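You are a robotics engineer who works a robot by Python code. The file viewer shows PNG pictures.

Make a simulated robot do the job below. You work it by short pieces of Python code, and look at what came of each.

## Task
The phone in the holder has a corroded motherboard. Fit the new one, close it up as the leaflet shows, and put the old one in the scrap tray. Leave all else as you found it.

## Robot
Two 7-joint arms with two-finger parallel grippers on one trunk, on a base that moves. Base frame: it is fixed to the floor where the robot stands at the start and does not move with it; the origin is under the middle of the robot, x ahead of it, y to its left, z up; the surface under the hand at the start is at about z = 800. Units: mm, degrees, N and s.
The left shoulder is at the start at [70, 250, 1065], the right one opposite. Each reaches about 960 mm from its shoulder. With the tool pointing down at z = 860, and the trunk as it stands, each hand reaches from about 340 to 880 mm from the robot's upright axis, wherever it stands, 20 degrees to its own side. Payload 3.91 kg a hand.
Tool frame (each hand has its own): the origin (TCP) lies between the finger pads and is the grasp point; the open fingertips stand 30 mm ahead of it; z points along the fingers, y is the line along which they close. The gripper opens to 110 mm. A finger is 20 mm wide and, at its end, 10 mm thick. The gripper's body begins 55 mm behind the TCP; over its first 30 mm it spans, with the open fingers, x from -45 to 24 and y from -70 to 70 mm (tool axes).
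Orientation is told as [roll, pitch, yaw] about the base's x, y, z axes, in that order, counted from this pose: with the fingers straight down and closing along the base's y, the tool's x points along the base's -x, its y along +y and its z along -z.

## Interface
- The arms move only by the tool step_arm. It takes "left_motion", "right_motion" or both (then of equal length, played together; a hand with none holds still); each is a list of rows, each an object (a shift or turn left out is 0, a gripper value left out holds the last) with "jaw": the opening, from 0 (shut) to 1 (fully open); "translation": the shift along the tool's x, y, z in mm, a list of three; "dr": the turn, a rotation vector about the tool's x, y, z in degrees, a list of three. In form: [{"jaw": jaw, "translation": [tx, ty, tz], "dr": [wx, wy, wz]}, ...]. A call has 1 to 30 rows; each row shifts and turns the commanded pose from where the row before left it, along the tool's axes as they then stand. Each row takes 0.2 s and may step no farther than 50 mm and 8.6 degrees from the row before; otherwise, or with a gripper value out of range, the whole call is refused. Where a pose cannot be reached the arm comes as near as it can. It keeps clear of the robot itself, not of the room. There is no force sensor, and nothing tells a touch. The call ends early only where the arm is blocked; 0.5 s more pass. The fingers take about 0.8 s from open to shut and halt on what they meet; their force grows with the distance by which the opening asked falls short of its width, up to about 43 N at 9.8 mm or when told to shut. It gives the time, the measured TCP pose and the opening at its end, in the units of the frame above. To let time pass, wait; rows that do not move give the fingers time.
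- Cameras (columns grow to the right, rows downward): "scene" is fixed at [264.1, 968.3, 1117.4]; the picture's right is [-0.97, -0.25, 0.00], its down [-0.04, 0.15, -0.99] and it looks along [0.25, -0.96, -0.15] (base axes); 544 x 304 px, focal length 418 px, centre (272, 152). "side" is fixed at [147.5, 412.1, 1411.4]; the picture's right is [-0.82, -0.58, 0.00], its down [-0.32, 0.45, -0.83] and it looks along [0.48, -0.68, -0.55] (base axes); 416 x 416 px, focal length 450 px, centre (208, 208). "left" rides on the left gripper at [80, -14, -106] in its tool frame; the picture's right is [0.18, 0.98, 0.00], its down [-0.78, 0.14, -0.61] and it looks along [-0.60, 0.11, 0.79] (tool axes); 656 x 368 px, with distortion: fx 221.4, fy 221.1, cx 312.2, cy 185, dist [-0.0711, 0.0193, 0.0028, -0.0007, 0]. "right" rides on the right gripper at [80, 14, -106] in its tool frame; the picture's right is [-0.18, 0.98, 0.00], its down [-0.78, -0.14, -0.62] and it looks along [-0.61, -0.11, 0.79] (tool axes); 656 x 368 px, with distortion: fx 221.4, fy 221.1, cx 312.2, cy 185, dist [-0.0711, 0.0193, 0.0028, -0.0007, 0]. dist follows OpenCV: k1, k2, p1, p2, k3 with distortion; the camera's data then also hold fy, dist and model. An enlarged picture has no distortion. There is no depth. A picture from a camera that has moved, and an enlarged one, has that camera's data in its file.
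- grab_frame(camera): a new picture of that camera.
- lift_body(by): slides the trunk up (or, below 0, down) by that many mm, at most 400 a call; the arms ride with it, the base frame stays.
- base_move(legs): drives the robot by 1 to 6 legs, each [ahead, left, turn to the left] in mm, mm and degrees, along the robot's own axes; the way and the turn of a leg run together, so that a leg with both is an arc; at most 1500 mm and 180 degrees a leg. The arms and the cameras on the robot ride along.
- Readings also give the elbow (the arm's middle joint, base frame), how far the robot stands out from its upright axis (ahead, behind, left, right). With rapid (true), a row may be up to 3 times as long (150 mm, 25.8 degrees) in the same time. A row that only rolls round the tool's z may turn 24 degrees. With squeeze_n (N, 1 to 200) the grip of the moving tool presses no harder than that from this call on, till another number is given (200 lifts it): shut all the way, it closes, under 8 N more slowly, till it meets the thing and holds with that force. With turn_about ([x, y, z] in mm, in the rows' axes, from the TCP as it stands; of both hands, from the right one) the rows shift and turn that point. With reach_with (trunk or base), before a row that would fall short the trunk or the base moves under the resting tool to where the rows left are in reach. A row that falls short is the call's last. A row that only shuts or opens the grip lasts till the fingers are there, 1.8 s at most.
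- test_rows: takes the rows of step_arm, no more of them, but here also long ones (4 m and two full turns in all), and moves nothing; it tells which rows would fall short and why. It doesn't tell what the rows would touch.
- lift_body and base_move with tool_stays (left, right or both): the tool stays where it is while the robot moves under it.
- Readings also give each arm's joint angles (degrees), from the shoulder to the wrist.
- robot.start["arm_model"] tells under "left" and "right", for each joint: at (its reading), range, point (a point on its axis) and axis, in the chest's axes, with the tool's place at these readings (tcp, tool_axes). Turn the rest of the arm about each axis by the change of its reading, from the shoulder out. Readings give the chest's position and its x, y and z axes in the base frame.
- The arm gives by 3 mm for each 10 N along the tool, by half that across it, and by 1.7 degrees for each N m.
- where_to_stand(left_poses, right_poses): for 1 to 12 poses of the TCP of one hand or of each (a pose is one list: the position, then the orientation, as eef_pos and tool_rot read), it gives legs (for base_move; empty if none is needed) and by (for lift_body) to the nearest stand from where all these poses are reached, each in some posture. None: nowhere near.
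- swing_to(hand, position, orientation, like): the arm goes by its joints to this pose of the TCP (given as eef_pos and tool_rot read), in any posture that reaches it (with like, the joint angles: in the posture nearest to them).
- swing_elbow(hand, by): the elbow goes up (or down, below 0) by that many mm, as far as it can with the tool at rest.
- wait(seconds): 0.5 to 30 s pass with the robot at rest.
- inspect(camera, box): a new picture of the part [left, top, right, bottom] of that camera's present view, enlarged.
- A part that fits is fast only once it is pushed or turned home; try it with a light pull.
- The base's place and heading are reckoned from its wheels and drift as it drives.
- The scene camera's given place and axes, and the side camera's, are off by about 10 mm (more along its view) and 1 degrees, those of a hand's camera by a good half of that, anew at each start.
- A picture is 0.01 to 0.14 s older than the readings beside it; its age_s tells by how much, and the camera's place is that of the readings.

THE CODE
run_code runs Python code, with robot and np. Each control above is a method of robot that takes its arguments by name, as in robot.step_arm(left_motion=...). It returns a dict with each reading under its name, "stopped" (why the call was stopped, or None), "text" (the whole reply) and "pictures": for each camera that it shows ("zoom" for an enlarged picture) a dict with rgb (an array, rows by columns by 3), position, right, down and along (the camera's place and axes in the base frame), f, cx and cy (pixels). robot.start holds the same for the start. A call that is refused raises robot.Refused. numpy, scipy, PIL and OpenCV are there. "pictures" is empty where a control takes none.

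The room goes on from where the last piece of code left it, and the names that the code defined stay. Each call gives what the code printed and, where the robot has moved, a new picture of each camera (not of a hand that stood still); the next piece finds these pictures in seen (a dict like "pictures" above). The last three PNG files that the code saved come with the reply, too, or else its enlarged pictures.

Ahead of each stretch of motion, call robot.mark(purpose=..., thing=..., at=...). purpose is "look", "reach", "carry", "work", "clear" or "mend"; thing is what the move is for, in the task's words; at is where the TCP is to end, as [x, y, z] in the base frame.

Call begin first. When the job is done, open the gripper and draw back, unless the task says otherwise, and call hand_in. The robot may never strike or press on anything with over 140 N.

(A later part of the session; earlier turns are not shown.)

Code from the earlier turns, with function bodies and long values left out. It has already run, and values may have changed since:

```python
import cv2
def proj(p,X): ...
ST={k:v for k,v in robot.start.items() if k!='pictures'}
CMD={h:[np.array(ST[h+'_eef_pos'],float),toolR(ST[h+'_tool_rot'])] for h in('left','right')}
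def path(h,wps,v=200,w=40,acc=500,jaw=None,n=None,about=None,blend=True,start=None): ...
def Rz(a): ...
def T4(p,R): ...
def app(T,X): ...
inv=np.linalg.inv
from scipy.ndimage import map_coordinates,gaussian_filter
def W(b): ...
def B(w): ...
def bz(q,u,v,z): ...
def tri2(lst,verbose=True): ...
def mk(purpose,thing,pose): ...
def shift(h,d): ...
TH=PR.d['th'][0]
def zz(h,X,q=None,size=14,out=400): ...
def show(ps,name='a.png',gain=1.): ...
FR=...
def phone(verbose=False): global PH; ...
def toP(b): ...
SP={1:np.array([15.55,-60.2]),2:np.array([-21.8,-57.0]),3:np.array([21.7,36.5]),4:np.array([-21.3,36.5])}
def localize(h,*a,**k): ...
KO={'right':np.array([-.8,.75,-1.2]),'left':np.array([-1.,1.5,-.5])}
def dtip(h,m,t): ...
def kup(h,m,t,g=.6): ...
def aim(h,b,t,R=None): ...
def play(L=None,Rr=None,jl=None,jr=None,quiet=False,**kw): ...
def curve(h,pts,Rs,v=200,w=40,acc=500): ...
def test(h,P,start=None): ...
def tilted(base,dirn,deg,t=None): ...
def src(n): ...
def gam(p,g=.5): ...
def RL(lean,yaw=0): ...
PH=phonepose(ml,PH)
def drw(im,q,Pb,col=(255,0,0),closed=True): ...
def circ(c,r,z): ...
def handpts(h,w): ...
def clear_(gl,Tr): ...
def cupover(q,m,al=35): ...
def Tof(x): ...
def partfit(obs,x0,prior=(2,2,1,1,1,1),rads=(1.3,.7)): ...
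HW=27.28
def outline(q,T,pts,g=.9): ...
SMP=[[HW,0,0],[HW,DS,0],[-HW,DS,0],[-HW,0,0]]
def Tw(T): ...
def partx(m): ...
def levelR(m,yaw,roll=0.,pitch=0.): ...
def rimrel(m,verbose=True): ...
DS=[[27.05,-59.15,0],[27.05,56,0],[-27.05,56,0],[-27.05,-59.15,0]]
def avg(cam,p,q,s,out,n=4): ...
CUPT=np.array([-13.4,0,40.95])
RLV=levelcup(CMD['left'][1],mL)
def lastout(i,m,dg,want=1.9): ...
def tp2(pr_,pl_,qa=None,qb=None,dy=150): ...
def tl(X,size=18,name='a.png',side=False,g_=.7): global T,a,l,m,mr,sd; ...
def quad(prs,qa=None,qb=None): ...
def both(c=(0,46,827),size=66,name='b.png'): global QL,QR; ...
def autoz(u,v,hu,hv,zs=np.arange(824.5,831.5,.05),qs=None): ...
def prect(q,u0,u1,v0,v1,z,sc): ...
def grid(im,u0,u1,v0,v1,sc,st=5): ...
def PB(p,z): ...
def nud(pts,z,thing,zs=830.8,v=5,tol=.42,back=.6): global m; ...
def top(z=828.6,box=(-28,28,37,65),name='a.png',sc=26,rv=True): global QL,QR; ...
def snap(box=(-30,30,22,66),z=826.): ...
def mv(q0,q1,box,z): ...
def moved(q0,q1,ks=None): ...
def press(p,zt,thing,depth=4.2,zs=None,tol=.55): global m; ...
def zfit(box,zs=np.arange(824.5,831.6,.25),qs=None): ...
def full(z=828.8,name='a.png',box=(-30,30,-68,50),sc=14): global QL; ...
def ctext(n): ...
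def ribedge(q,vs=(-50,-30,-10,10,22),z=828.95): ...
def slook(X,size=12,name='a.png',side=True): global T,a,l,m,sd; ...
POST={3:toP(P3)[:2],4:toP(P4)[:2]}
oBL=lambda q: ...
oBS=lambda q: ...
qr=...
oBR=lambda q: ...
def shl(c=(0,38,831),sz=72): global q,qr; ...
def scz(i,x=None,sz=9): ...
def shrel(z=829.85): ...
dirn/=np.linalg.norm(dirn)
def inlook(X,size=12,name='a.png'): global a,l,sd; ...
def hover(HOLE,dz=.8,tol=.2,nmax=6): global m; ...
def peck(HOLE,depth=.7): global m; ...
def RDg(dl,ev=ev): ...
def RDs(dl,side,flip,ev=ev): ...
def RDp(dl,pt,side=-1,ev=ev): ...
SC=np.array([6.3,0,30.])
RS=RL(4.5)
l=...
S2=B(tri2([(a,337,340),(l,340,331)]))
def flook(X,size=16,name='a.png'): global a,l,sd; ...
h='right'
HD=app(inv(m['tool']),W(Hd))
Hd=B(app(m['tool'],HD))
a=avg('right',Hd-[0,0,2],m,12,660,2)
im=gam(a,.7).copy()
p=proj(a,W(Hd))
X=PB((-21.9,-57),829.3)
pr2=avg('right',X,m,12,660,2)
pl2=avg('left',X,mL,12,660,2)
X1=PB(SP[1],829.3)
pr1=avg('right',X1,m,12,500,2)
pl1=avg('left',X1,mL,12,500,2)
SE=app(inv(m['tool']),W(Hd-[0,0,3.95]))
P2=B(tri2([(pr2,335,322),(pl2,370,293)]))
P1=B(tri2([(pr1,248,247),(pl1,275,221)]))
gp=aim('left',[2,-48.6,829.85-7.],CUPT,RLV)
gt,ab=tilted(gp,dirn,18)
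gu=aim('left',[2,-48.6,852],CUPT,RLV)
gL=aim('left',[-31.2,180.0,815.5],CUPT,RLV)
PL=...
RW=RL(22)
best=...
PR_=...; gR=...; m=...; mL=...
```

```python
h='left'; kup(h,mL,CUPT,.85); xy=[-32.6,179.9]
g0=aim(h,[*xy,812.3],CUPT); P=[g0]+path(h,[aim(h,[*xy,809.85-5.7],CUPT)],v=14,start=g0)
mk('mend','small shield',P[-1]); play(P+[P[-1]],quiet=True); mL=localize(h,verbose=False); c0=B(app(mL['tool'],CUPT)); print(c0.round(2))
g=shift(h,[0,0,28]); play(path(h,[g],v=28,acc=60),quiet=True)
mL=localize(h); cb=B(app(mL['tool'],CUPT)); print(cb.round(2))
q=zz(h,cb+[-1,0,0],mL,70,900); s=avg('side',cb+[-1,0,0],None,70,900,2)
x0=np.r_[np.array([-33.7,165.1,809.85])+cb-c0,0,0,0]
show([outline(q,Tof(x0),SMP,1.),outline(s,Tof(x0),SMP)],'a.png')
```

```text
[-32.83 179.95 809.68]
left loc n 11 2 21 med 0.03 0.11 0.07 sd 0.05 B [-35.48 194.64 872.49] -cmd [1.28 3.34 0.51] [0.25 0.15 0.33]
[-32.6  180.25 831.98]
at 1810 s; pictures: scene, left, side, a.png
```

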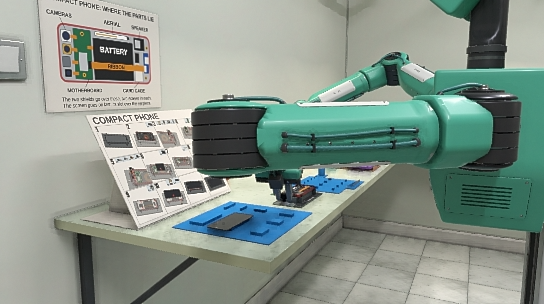

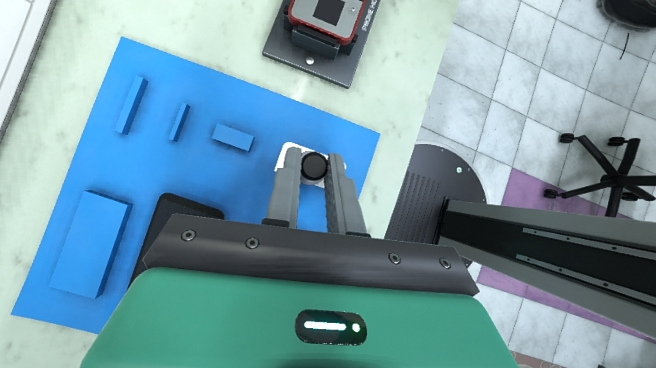

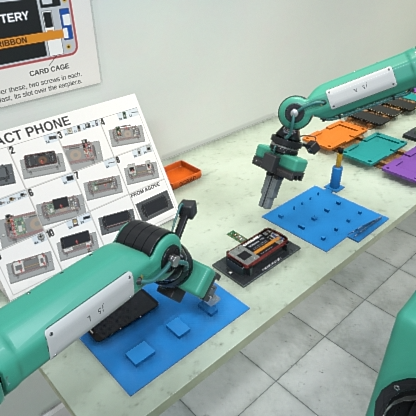

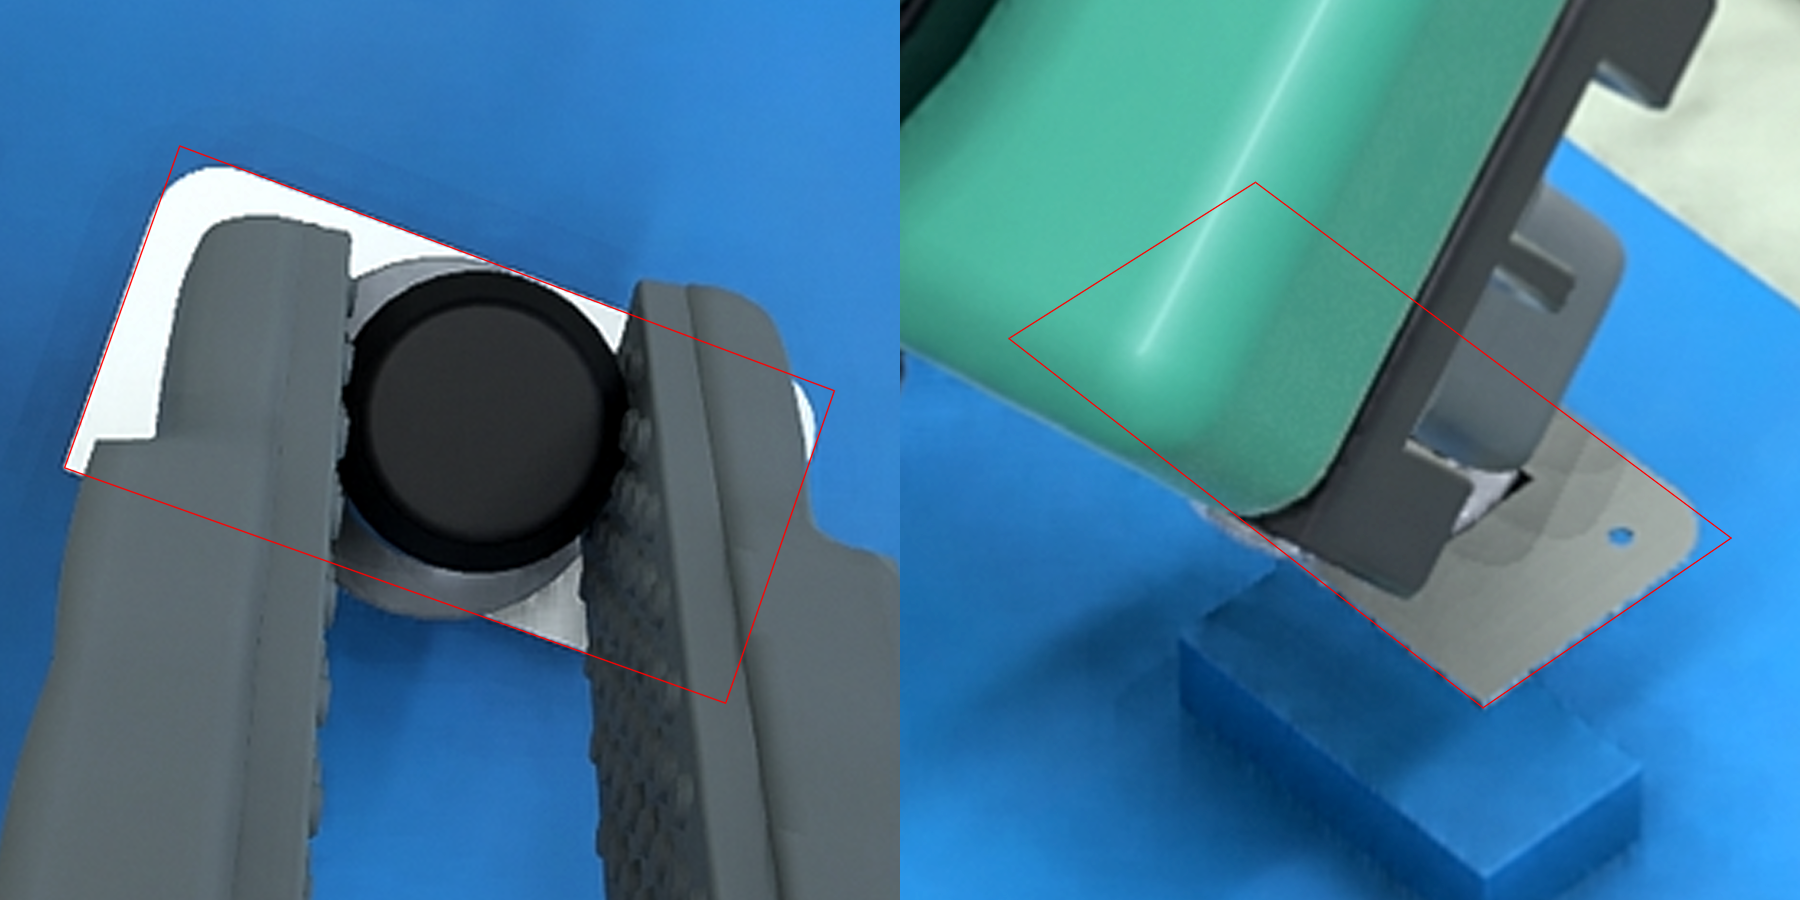

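```python
h='left'; D2=26.2
oSL=lambda q:[(q,[21,0,0],[3,0,0],[0,-1,0],.08),(q,[-5,0,0],[-9,0,0],[0,-1,0],.08),(q,[HW,7,0],[HW,24,0],[1,0,0],.08),(q,[-9,D2,0],[-14.5,D2,0],[0,1,0],.2)]
oSS=lambda s:[(s,[-HW,8,0],[-HW,25,0],[-1,0,0],.25),(s,[-26,D2,0],[-12,D2,0],[0,1,0],.25),(s,[-20,0,0],[-12,0,0],[0,-1,0],.25)]
oSR=lambda s:[(s,[20,0,0],[-20,0,0],[0,-1,0],.15),(s,[HW,7,0],[HW,24,0],[1,0,0],.15),(s,[-HW,7,0],[-HW,14,0],[-1,0,0],.2),(s,[26,D2,0],[20,D2,0],[0,1,0],.3)]
x=partfit(oSL(q)+oSS(s),x0,prior=(2,2,.4,.3,.2,1)); PIT=inv(mL['tool'])@Tw(Tof(x)); SMT=PIT[:3,3].copy()
tgS=PB((0,-63.8),829.85); print(tgS.round(2)); KO[h]=np.array([2.4,2.6,0.]); R3=levelR(mL,PH[2]); g=aim(h,[tgS[0],tgS[1]+.3,835.5],SMT,R3)
P=curve(h,[aim(h,[-33,158,852],SMT,R3)[0],aim(h,[0,0,854],SMT,R3)[0],aim(h,[tgS[0],tgS[1]+1,850],SMT,R3)[0],g[0]],[(.6,R3),(1,R3)],v=120,acc=170)
print(min(clear_(p,T4(*CMD['right']))[0][0] for p in P[-6:]))
def ssl():
    global q,qr,s
    c=(0,-52,831); q=zz('left',c,mL,75,660); qr=avg('right',c,m,70,660,2); s=avg('side',c,None,75,660,2); T_=Tof(partx(mL)); show([outline(q,T_,SMP,1.1),outline(qr,T_,SMP,.8),outline(s,T_,SMP,.8)],'a.png')
if test(h,P):
    mk('mend','small shield',aim(h,tgS,SMT,R3)); play(P,quiet=True); mL=localize(h); print(partx(mL).round(2)); ssl()
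    x=partfit(oSL(q)+oSR(qr),partx(mL),prior=(2,2,1,1.5,.5,1))
```

```text
fit [-33.3  165.49 832.78  -1.24  -0.07   0.35] [0.0, -0.03, 0.01, -0.06, 0.11, -0.02, 0.08]
[  0.3  -64.24 829.85]
38
every row is in reach
left loc n 13 2 41 med 0.15 0.27 0.06 sd 0.07 B [ -1.17 -35.31 876.35] -cmd [2.93 2.72 0.64] [ 0.03 -0.19  0.27]
[  1.06 -63.78 836.15  -0.25  -0.31   0.13]
fit [  0.99 -63.81 836.11   1.06   0.57  -0.08] [0.0, -0.02, 0.04, -0.06, 0.07, -0.47, 0.16, -0.11]
at 1814 s; pictures: scene, left, side, a.png
```

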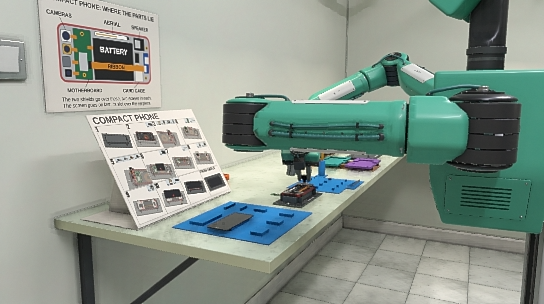

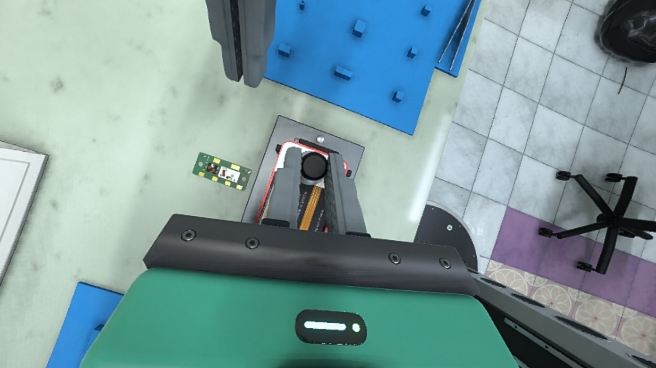

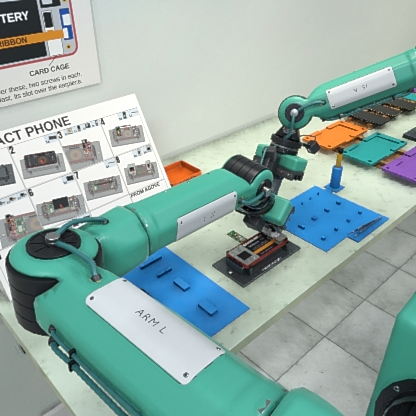

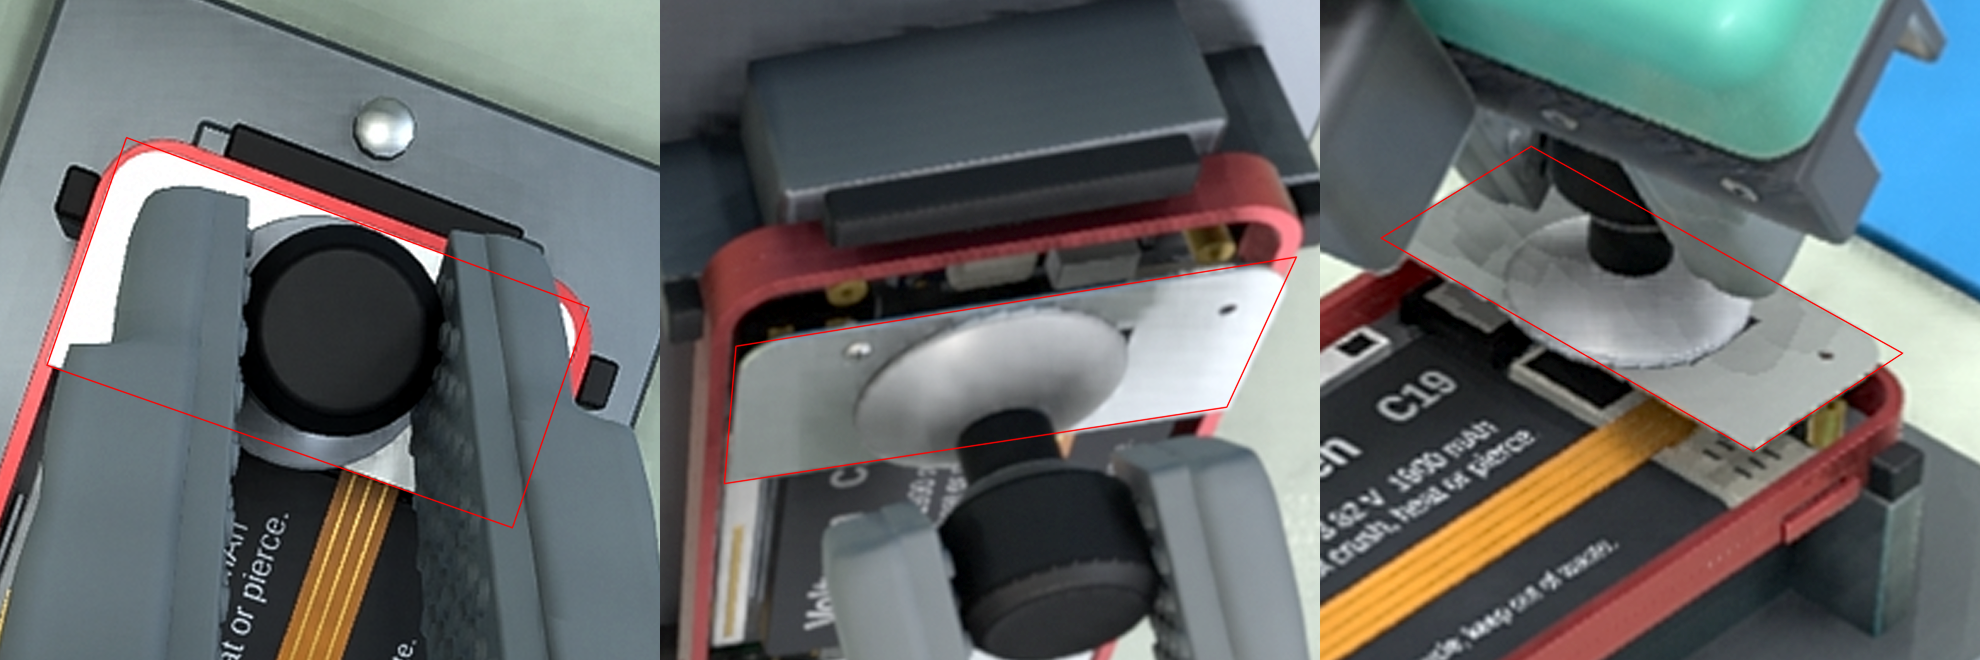

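```python
h='left'; x=partfit(oSL(q)+oSR(qr)[:1]+oSR(qr)[2:]+oSS(s)[:2],partx(mL),prior=(2,2,1,1.5,.4,1)); PIT=inv(mL['tool'])@Tw(Tof(x)); SMT=PIT[:3,3].copy()
r=rimrel(mL,True); print('rim',r)
R3=levelR(mL,PH[2]-.05,.0,0.); tg=np.array([tgS[0],tgS[1]+.1,832.7])
for k in range(3):
    kup(h,mL,SMT,.85 if k==0 else .55); play([aim(h,tg,SMT,R3)],quiet=True); mL=localize(h,verbose=False); x=partx(mL); r=rimrel(mL,False); print(x.round(2),'rel',(x[0]-r[0]).round(2),(x[1]-r[1]+63.8).round(2),np.round(r,2))
    if np.abs(x[:2]-tg[:2]).max()<.33: break
ssl(); print('screw1',bz(qr,*proj(qr,W(app(Tof(x),np.array([15.55,3.6,.95])))),x[2]+.95).round(2))
show([scz(1),scz(2)],'b.png')
```

```text
fit [  1.03 -63.81 836.04   0.08  -0.34  -0.01] [-0.01, 0.0, 0.01, -0.06, 0.03, 0.53, 0.05, 0.02, 0.21]
end (in,out) [[-1.6, 0.0], [-1.62, 0.04], [-1.62, 0.06], [-1.58, 0.1], [-1.62, 0.14]] 
+u [[-0.98, 0.18], [-1.02, 0.12], [-0.96, 0.08], [-1.0, 0.08], [-2.0, 0.02], [-1.9, -0.02]] 
-u [[-1.84, -0.22], [-1.4, -0.16], [-1.0, -0.02], [-0.18, -0.06]]
rim (np.float64(0.09500000000000008), np.float64(-0.06000000000000316))
Traceback (most recent call last):
  File "code787", line 5, in <module>
    kup(h,mL,SMT,.85 if k==0 else .55); play([aim(h,tg,SMT,R3)],quiet=True); mL=localize(h,verbose=False); x=partx(mL); r=rimrel(mL,False); print(x.round(2),'rel',(x[0]-r[0]).round(2),(x[1]-r[1]+63.8).round(2),np.round(r,2))
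                                                                                                                          ~~~~~~^^^^^^^^^^
  File "code476", line 7, in rimrel
    e=np.array([scan([u,-b_,z],[0,-1,0]) for u in(18,12,6,0,-6)]); p=np.array([scan([a,v,z],[1,0,0]) for v in(-52,-48,-44,-40,-36,-32)]); n=np.array([scan([-a,v,z],[-1,0,0]) for v in(-57,-56,-55,-54)])
                                                                                                                                                      ~~~~^^^^^^^^^^^^^^^^^^^
  File "code476", line 5, in scan
    ss=np.arange(r0,r1,.02); X=np.array(p,float)+ss[:,None]*np.array(nr,float); uv=proj(q,W(X)); c=map_coordinates(red,[uv[:,1]-.5,uv[:,0]-.5],order=1); k=np.nonzero(c>.5*c.max())[0]; return ss[k[0]],ss[k[-1]]
                                                                                                                                                                                                  ~^^^
IndexError: index 0 is out of bounds for axis 0 with size 0
at 1814 s; pictures: scene, left, side, 22800_zoom.png, 22801_zoom.png, 22802_zoom.png
```

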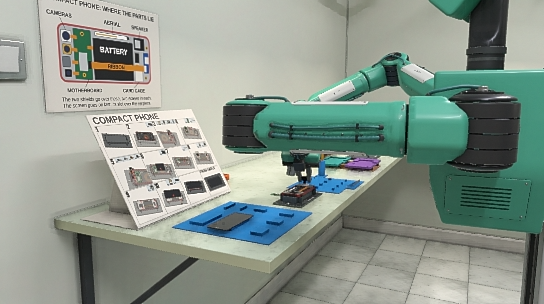

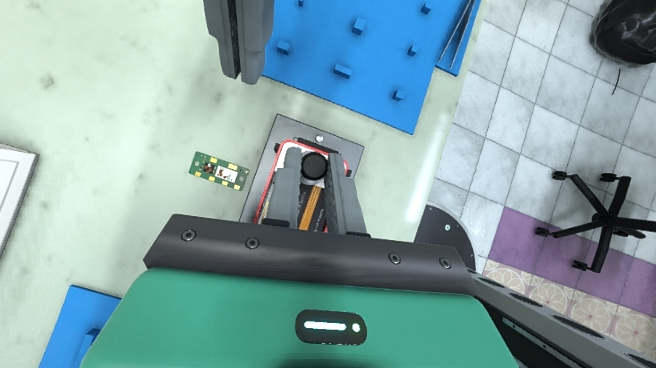

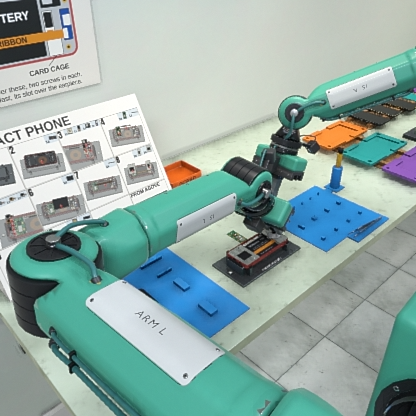

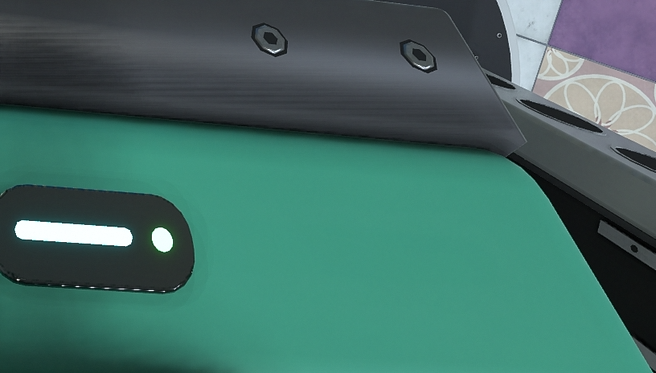

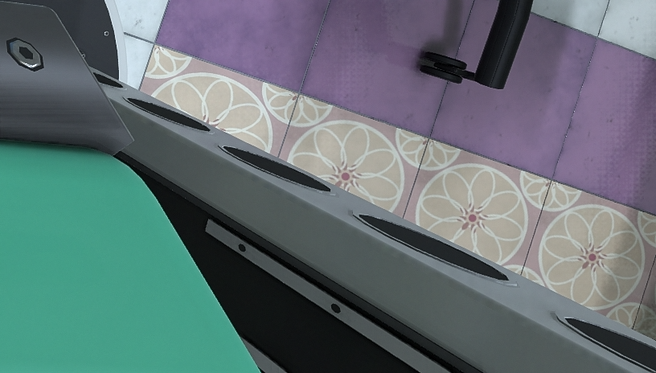

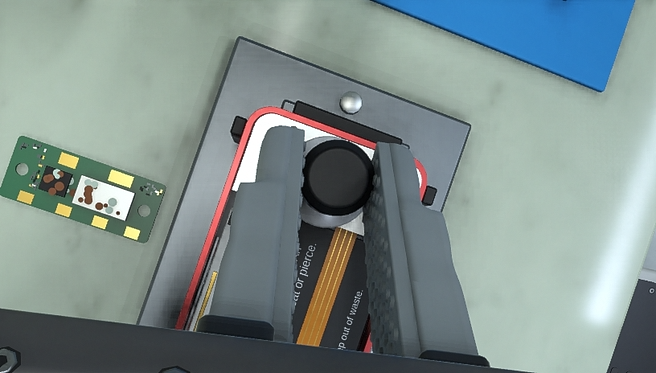

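```python
def rim2(m):
    q=zz('left',[0,-50,831],m,80,1000); a_,b_,z=FR['a'],FR['b'],FR['z']
    im=q['rgb'].astype(np.float32); red=cv2.GaussianBlur(im[...,0]-.5*(im[...,1]+im[...,2]),(0,0),1.)
    def scan(p,nr):
        ss=np.arange(-3.3,1.6,.02); X=np.array(p,float)+ss[:,None]*np.array(nr,float); uv=proj(q,W(X)); c=map_coordinates(red,[uv[:,1]-.5,uv[:,0]-.5],order=1); k=np.nonzero(c>.5*c.max())[0]; return (ss[k[0]],ss[k[-1]]) if len(k) else (np.nan,np.nan)
    e=np.array([scan([u,-b_,z],[0,-1,0]) for u in(18,12,6,0,-6)]); p=np.array([scan([a_,v,z],[1,0,0]) for v in(-52,-48,-44,-40)])
    return np.array([np.nanmedian(p[:,1]),-np.nanmedian(e[:,1])]),e[:,1],p[:,1]
def srel():
    global x
    ssl(); x=partfit(oSL(q),partx(mL),prior=(2,2,.05,.05,.05,1),rads=(.7,.5)); r,e_,p_=rim2(mL); rel=np.array([x[0]-r[0],x[1]-r[1]+63.8]); print('rel',rel.round(2),'z',x[2].round(2),'rim',r.round(2),e_.round(2),p_.round(2)); return rel
print(FR); rel=srel(); show([scz(1),scz(2)],'b.png')
```

```text
{'a': np.float64(29.770439674573968), 'b': np.float64(66.30268301177951), 'w': np.float64(2.2747410727567314), 'z': np.float64(830.6435589202358)}
fit [  0.11 -63.97 832.37  -0.1    0.22   0.09] [-0.0, -0.01, 0.0, -0.09]
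rel [ 0.04 -0.11] z 832.37 rim [ 0.07 -0.06] [-0.02  0.02  0.06  0.08  0.12] [0.14 0.06 0.08 0.06]
at 1814 s; pictures: a.png, b.png
```

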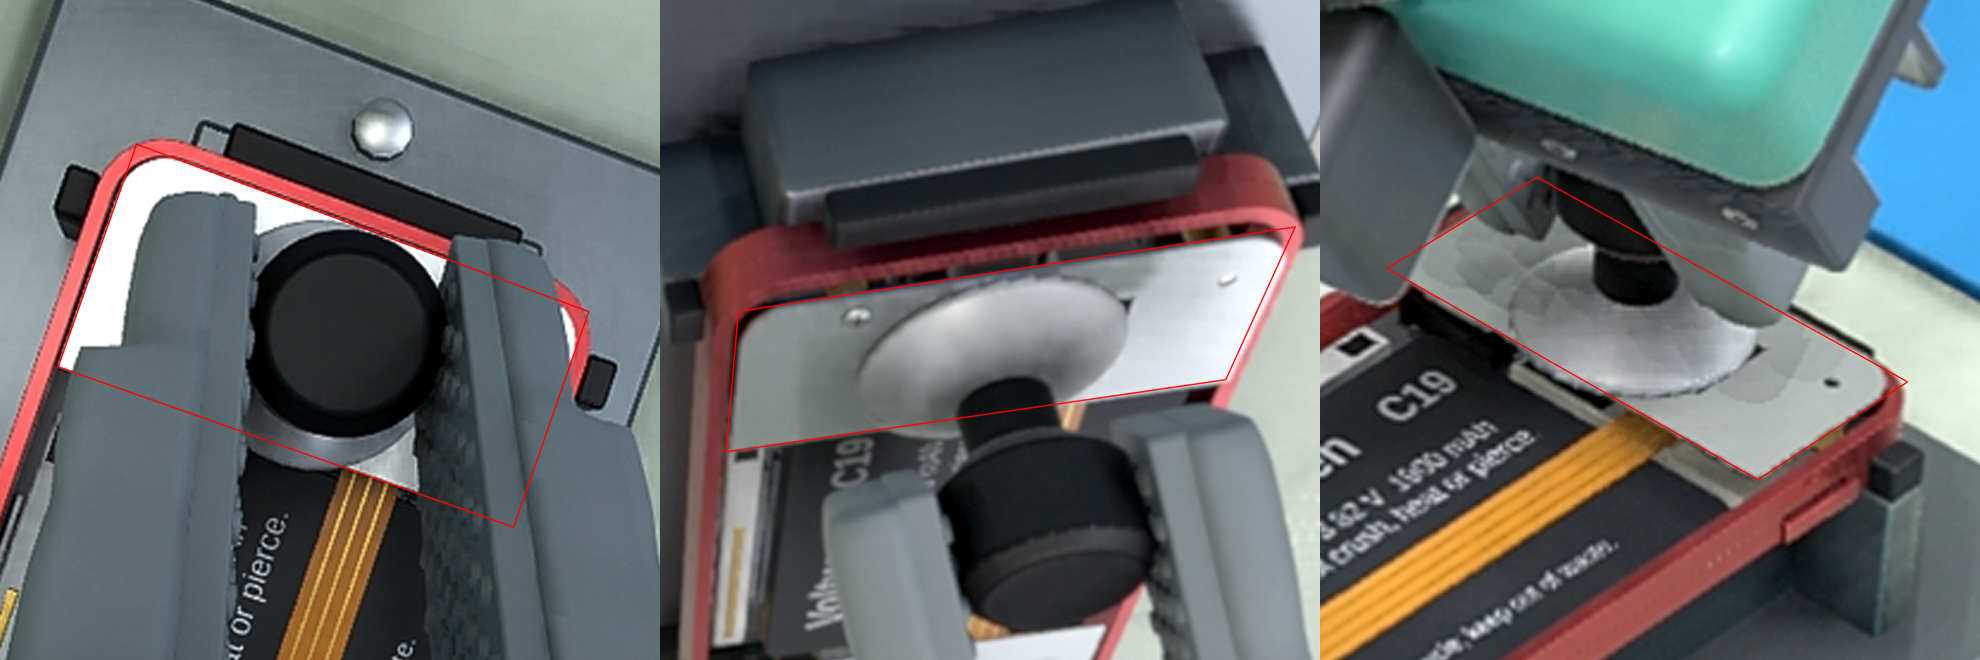

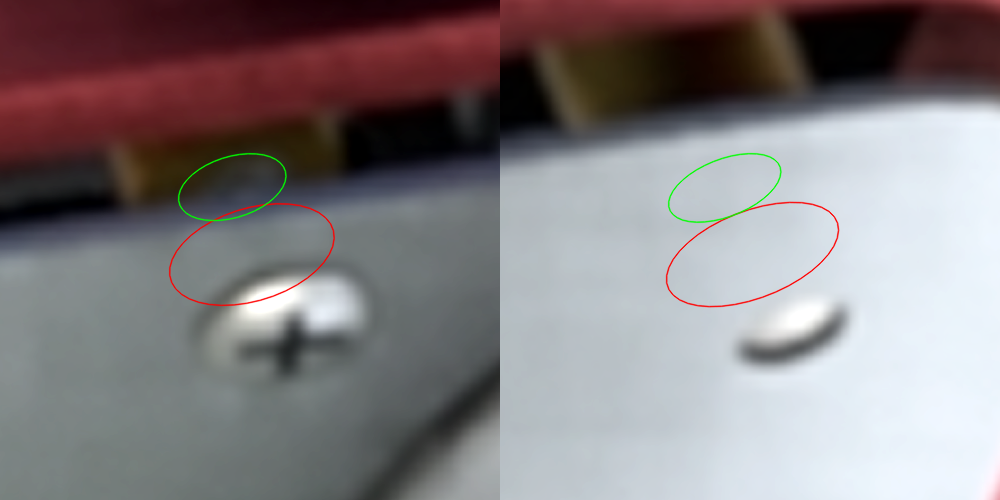

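```python
h='left'; PIT=inv(mL['tool'])@Tw(Tof(x)); SMT=PIT[:3,3].copy()
play([shift(h,[0,.1,-1.2])],quiet=True); mL=localize(h,verbose=False); rel=srel(); i1=[scz(1),scz(2)]
if np.abs(rel).max()<.6:
    d=[-rel[0]*.7,-rel[1]*.7,0]; play([shift(h,d),shift(h,[d[0],d[1],829.3-x[2]])],quiet=True); mL=localize(h,verbose=False); rel=srel(); i1+=[scz(1),scz(2)]
show(i1,'b.png')
```

```text
fit [  0.21 -63.14 831.18  -0.1    0.2    0.  ] [0.0, -0.01, -0.0, -0.03]
rel [0.05 0.3 ] z 831.18 rim [0.16 0.36] [-0.5  -0.44 -0.36 -0.34 -0.32] [0.22 0.18 0.14 0.12]
fit [  0.12 -63.71 829.66  -0.14   0.18  -0.01] [-0.0, -0.0, -0.0, -0.04]
rel [ 0.19 -0.19] z 829.66 rim [-0.07  0.28] [-0.4  -0.34 -0.28 -0.28 -0.26] [ 0.02 -0.06 -0.08 -0.1 ]
at 1816 s; pictures: scene, side, a.png, b.png
```

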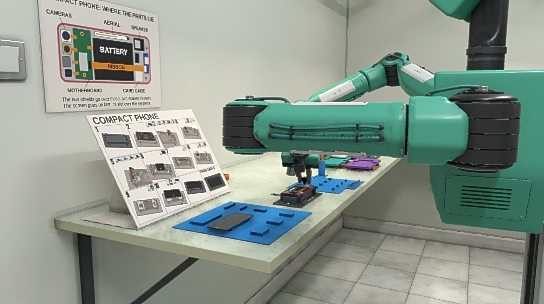

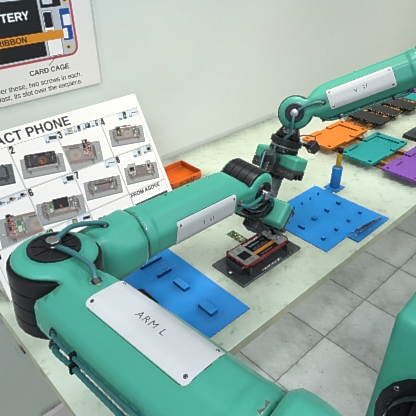

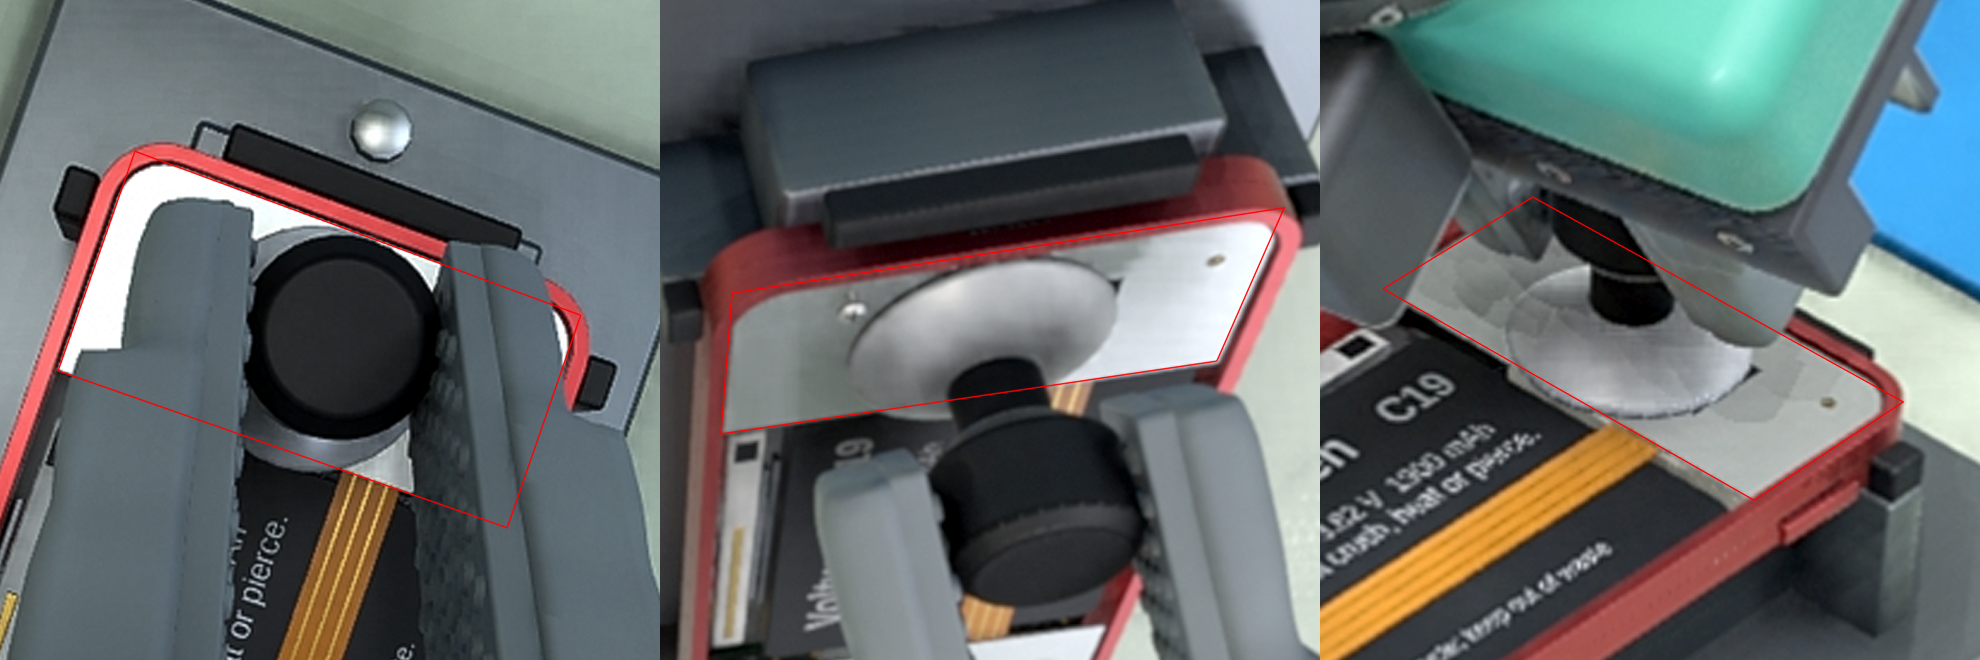

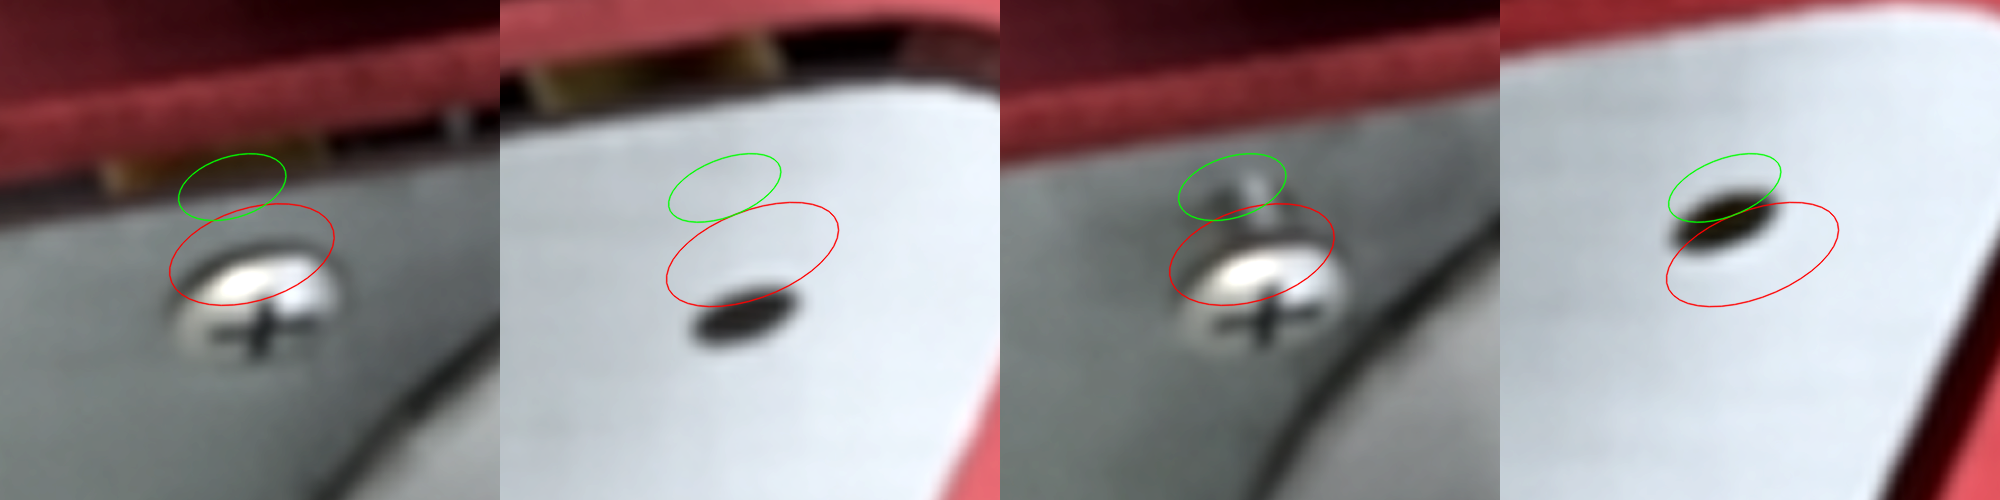

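```python
h='left'; RSH2=CMD[h][1].copy(); dirn=(Rz(-TH)@RSH2[:,1])[:2]; dirn/=np.linalg.norm(dirn); print((dtip(h,mL,SMT)-KO[h]).round(2))
base=shift(h,[0,0,-6.2]); g,ab=tilted(base,dirn,17)
P=path(h,[base],v=20)+path(h,[g],w=12,about=ab,start=base)
if test(h,P):
    mk('mend','suction cup',g); play(P,quiet=True)
    mL=localize(h); print(B(app(mL['tool'],CUPT)).round(2),B(app(mL['tool'],ab)).round(2))
    show([gam(avg('right',[0,-50,835],m,75,660,2),.8),gam(avg('side',[0,-50,835],None,75,660,2),.8),gam(avg('scene',[0,-45,835],None,75,660,2),.8)])
```

```text
[-0.12  0.52  0.02]
every row is in reach
left loc n 12 2 63 med 0.06 0.54 0.08 sd 0.07 B [-14.1  -37.18 871.44] -cmd [2.78 3.55 5.93] [-0.53  0.05  0.26]
[  0.24 -49.   832.56] [-12.9  -51.63 828.49]
at 1818 s; pictures: scene, left, side, a.png
```

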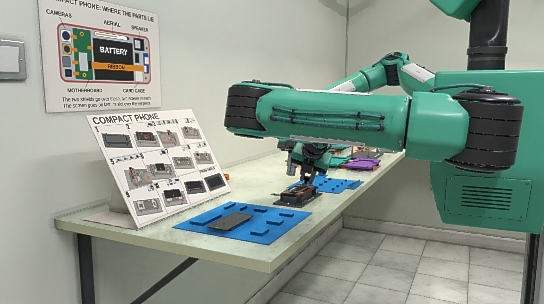

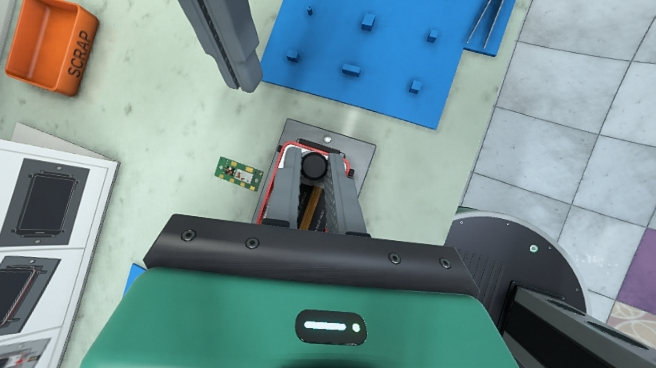

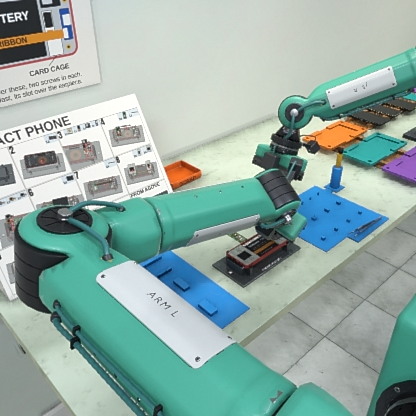

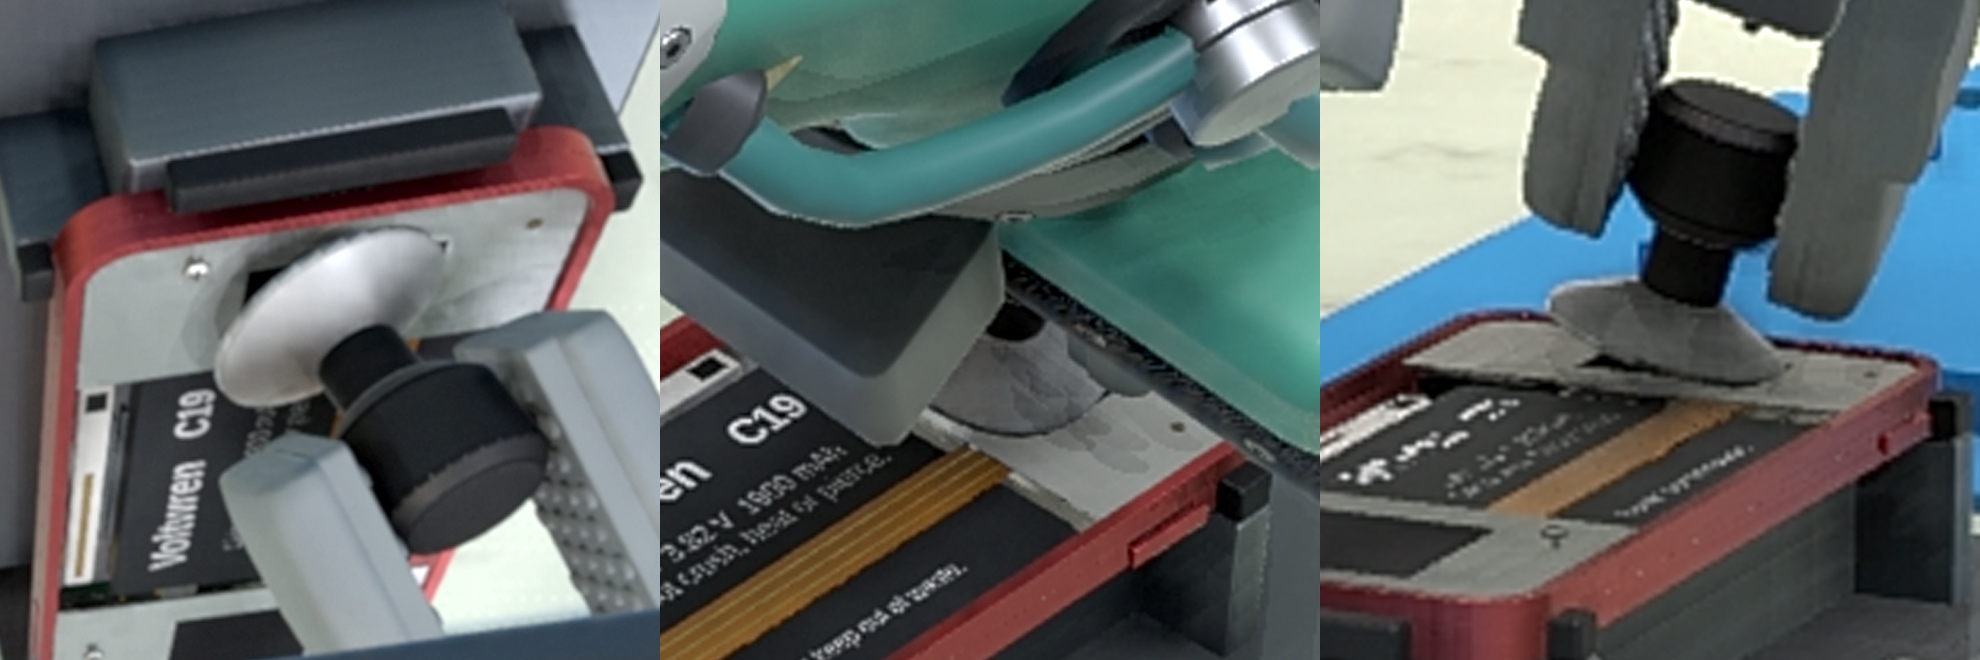

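```python
KO['left']=np.array([1.0,3.0,0.]); gl=aim('left',[-16,78,846],CUPT,RLV)
PL=path('left',[shift('left',[0,0,15])],v=28,acc=70); PL+=path('left',[gl],v=110,w=25,acc=200,start=PL[-1],about=CUPT)
KO['right']=np.array([.5,-.3,1.0]); X2=PB(SP[2],829.85); gR=aim('right',X2+[0,0,5],SE,RS)
PR_=[tuple(CMD['right'])]*9+curve('right',[aim('right',X2+[4,-3,14],SE,RS)[0],gR[0]],[(.8,RS),(1,RS)],v=80,w=18,acc=120)
cl=[clear_(PL[min(k,len(PL)-1)],T4(*PR_[k]))[0][0] for k in range(len(PR_))]; print(len(PL),len(PR_),cl)
if min(cl)>20 and test('left',PL) and test('right',PR_):
    mk('mend','screw',gR); play(PL,PR_,quiet=True); mL=localize('left'); m=localize('right'); print(B(app(m['tool'],SE)).round(2))
def inlook2(X,size=12,name='a.png'):
    global a,l
    E=B(app(m['tool'],SE)); H=B(app(m['tool'],HD)); print('end',E.round(2),'head',H.round(2),'w',ST['right_width'])
    a=avg('right',X,m,size,800,2); l=avg('left',X,mL,size,800,2); ims=[]
    for q in (a,l):
        im=gam(q,.8).copy(); drw(im,q,circ(E[:2],.7,E[2]),(0,255,0)); p=proj(q,W(H)); cv2.drawMarker(im,(int(p[0]),int(p[1])),(255,0,0),cv2.MARKER_CROSS,9,1); ims.append(im)
    show(ims,name)
inlook2(X2+[0,0,3],14)
full(829.85,'b.png',(-32,32,-68,-25),24)
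```

```text
14 20 [39, 40, 42, 43, 43, 46, 56, 73, 92, 110, 125, 133, 132, 123, 108, 94, 82, 76, 74, 73]
every row is in reach
right hand would fall short: row 17, 18, 19 (row 17: the arm would meet the other arm; short by 7.0 mm and 1.0 degrees; the last pose is in reach with the trunk moved by -50.0 mm; with reach_with the robot looks for a place from which the rows are in reach)
end [  70.16 -104.5   843.1 ] head [  70.15 -105.69  846.87] w 2.7
at 1818 s; pictures: scene, side, a.png, b.png
```

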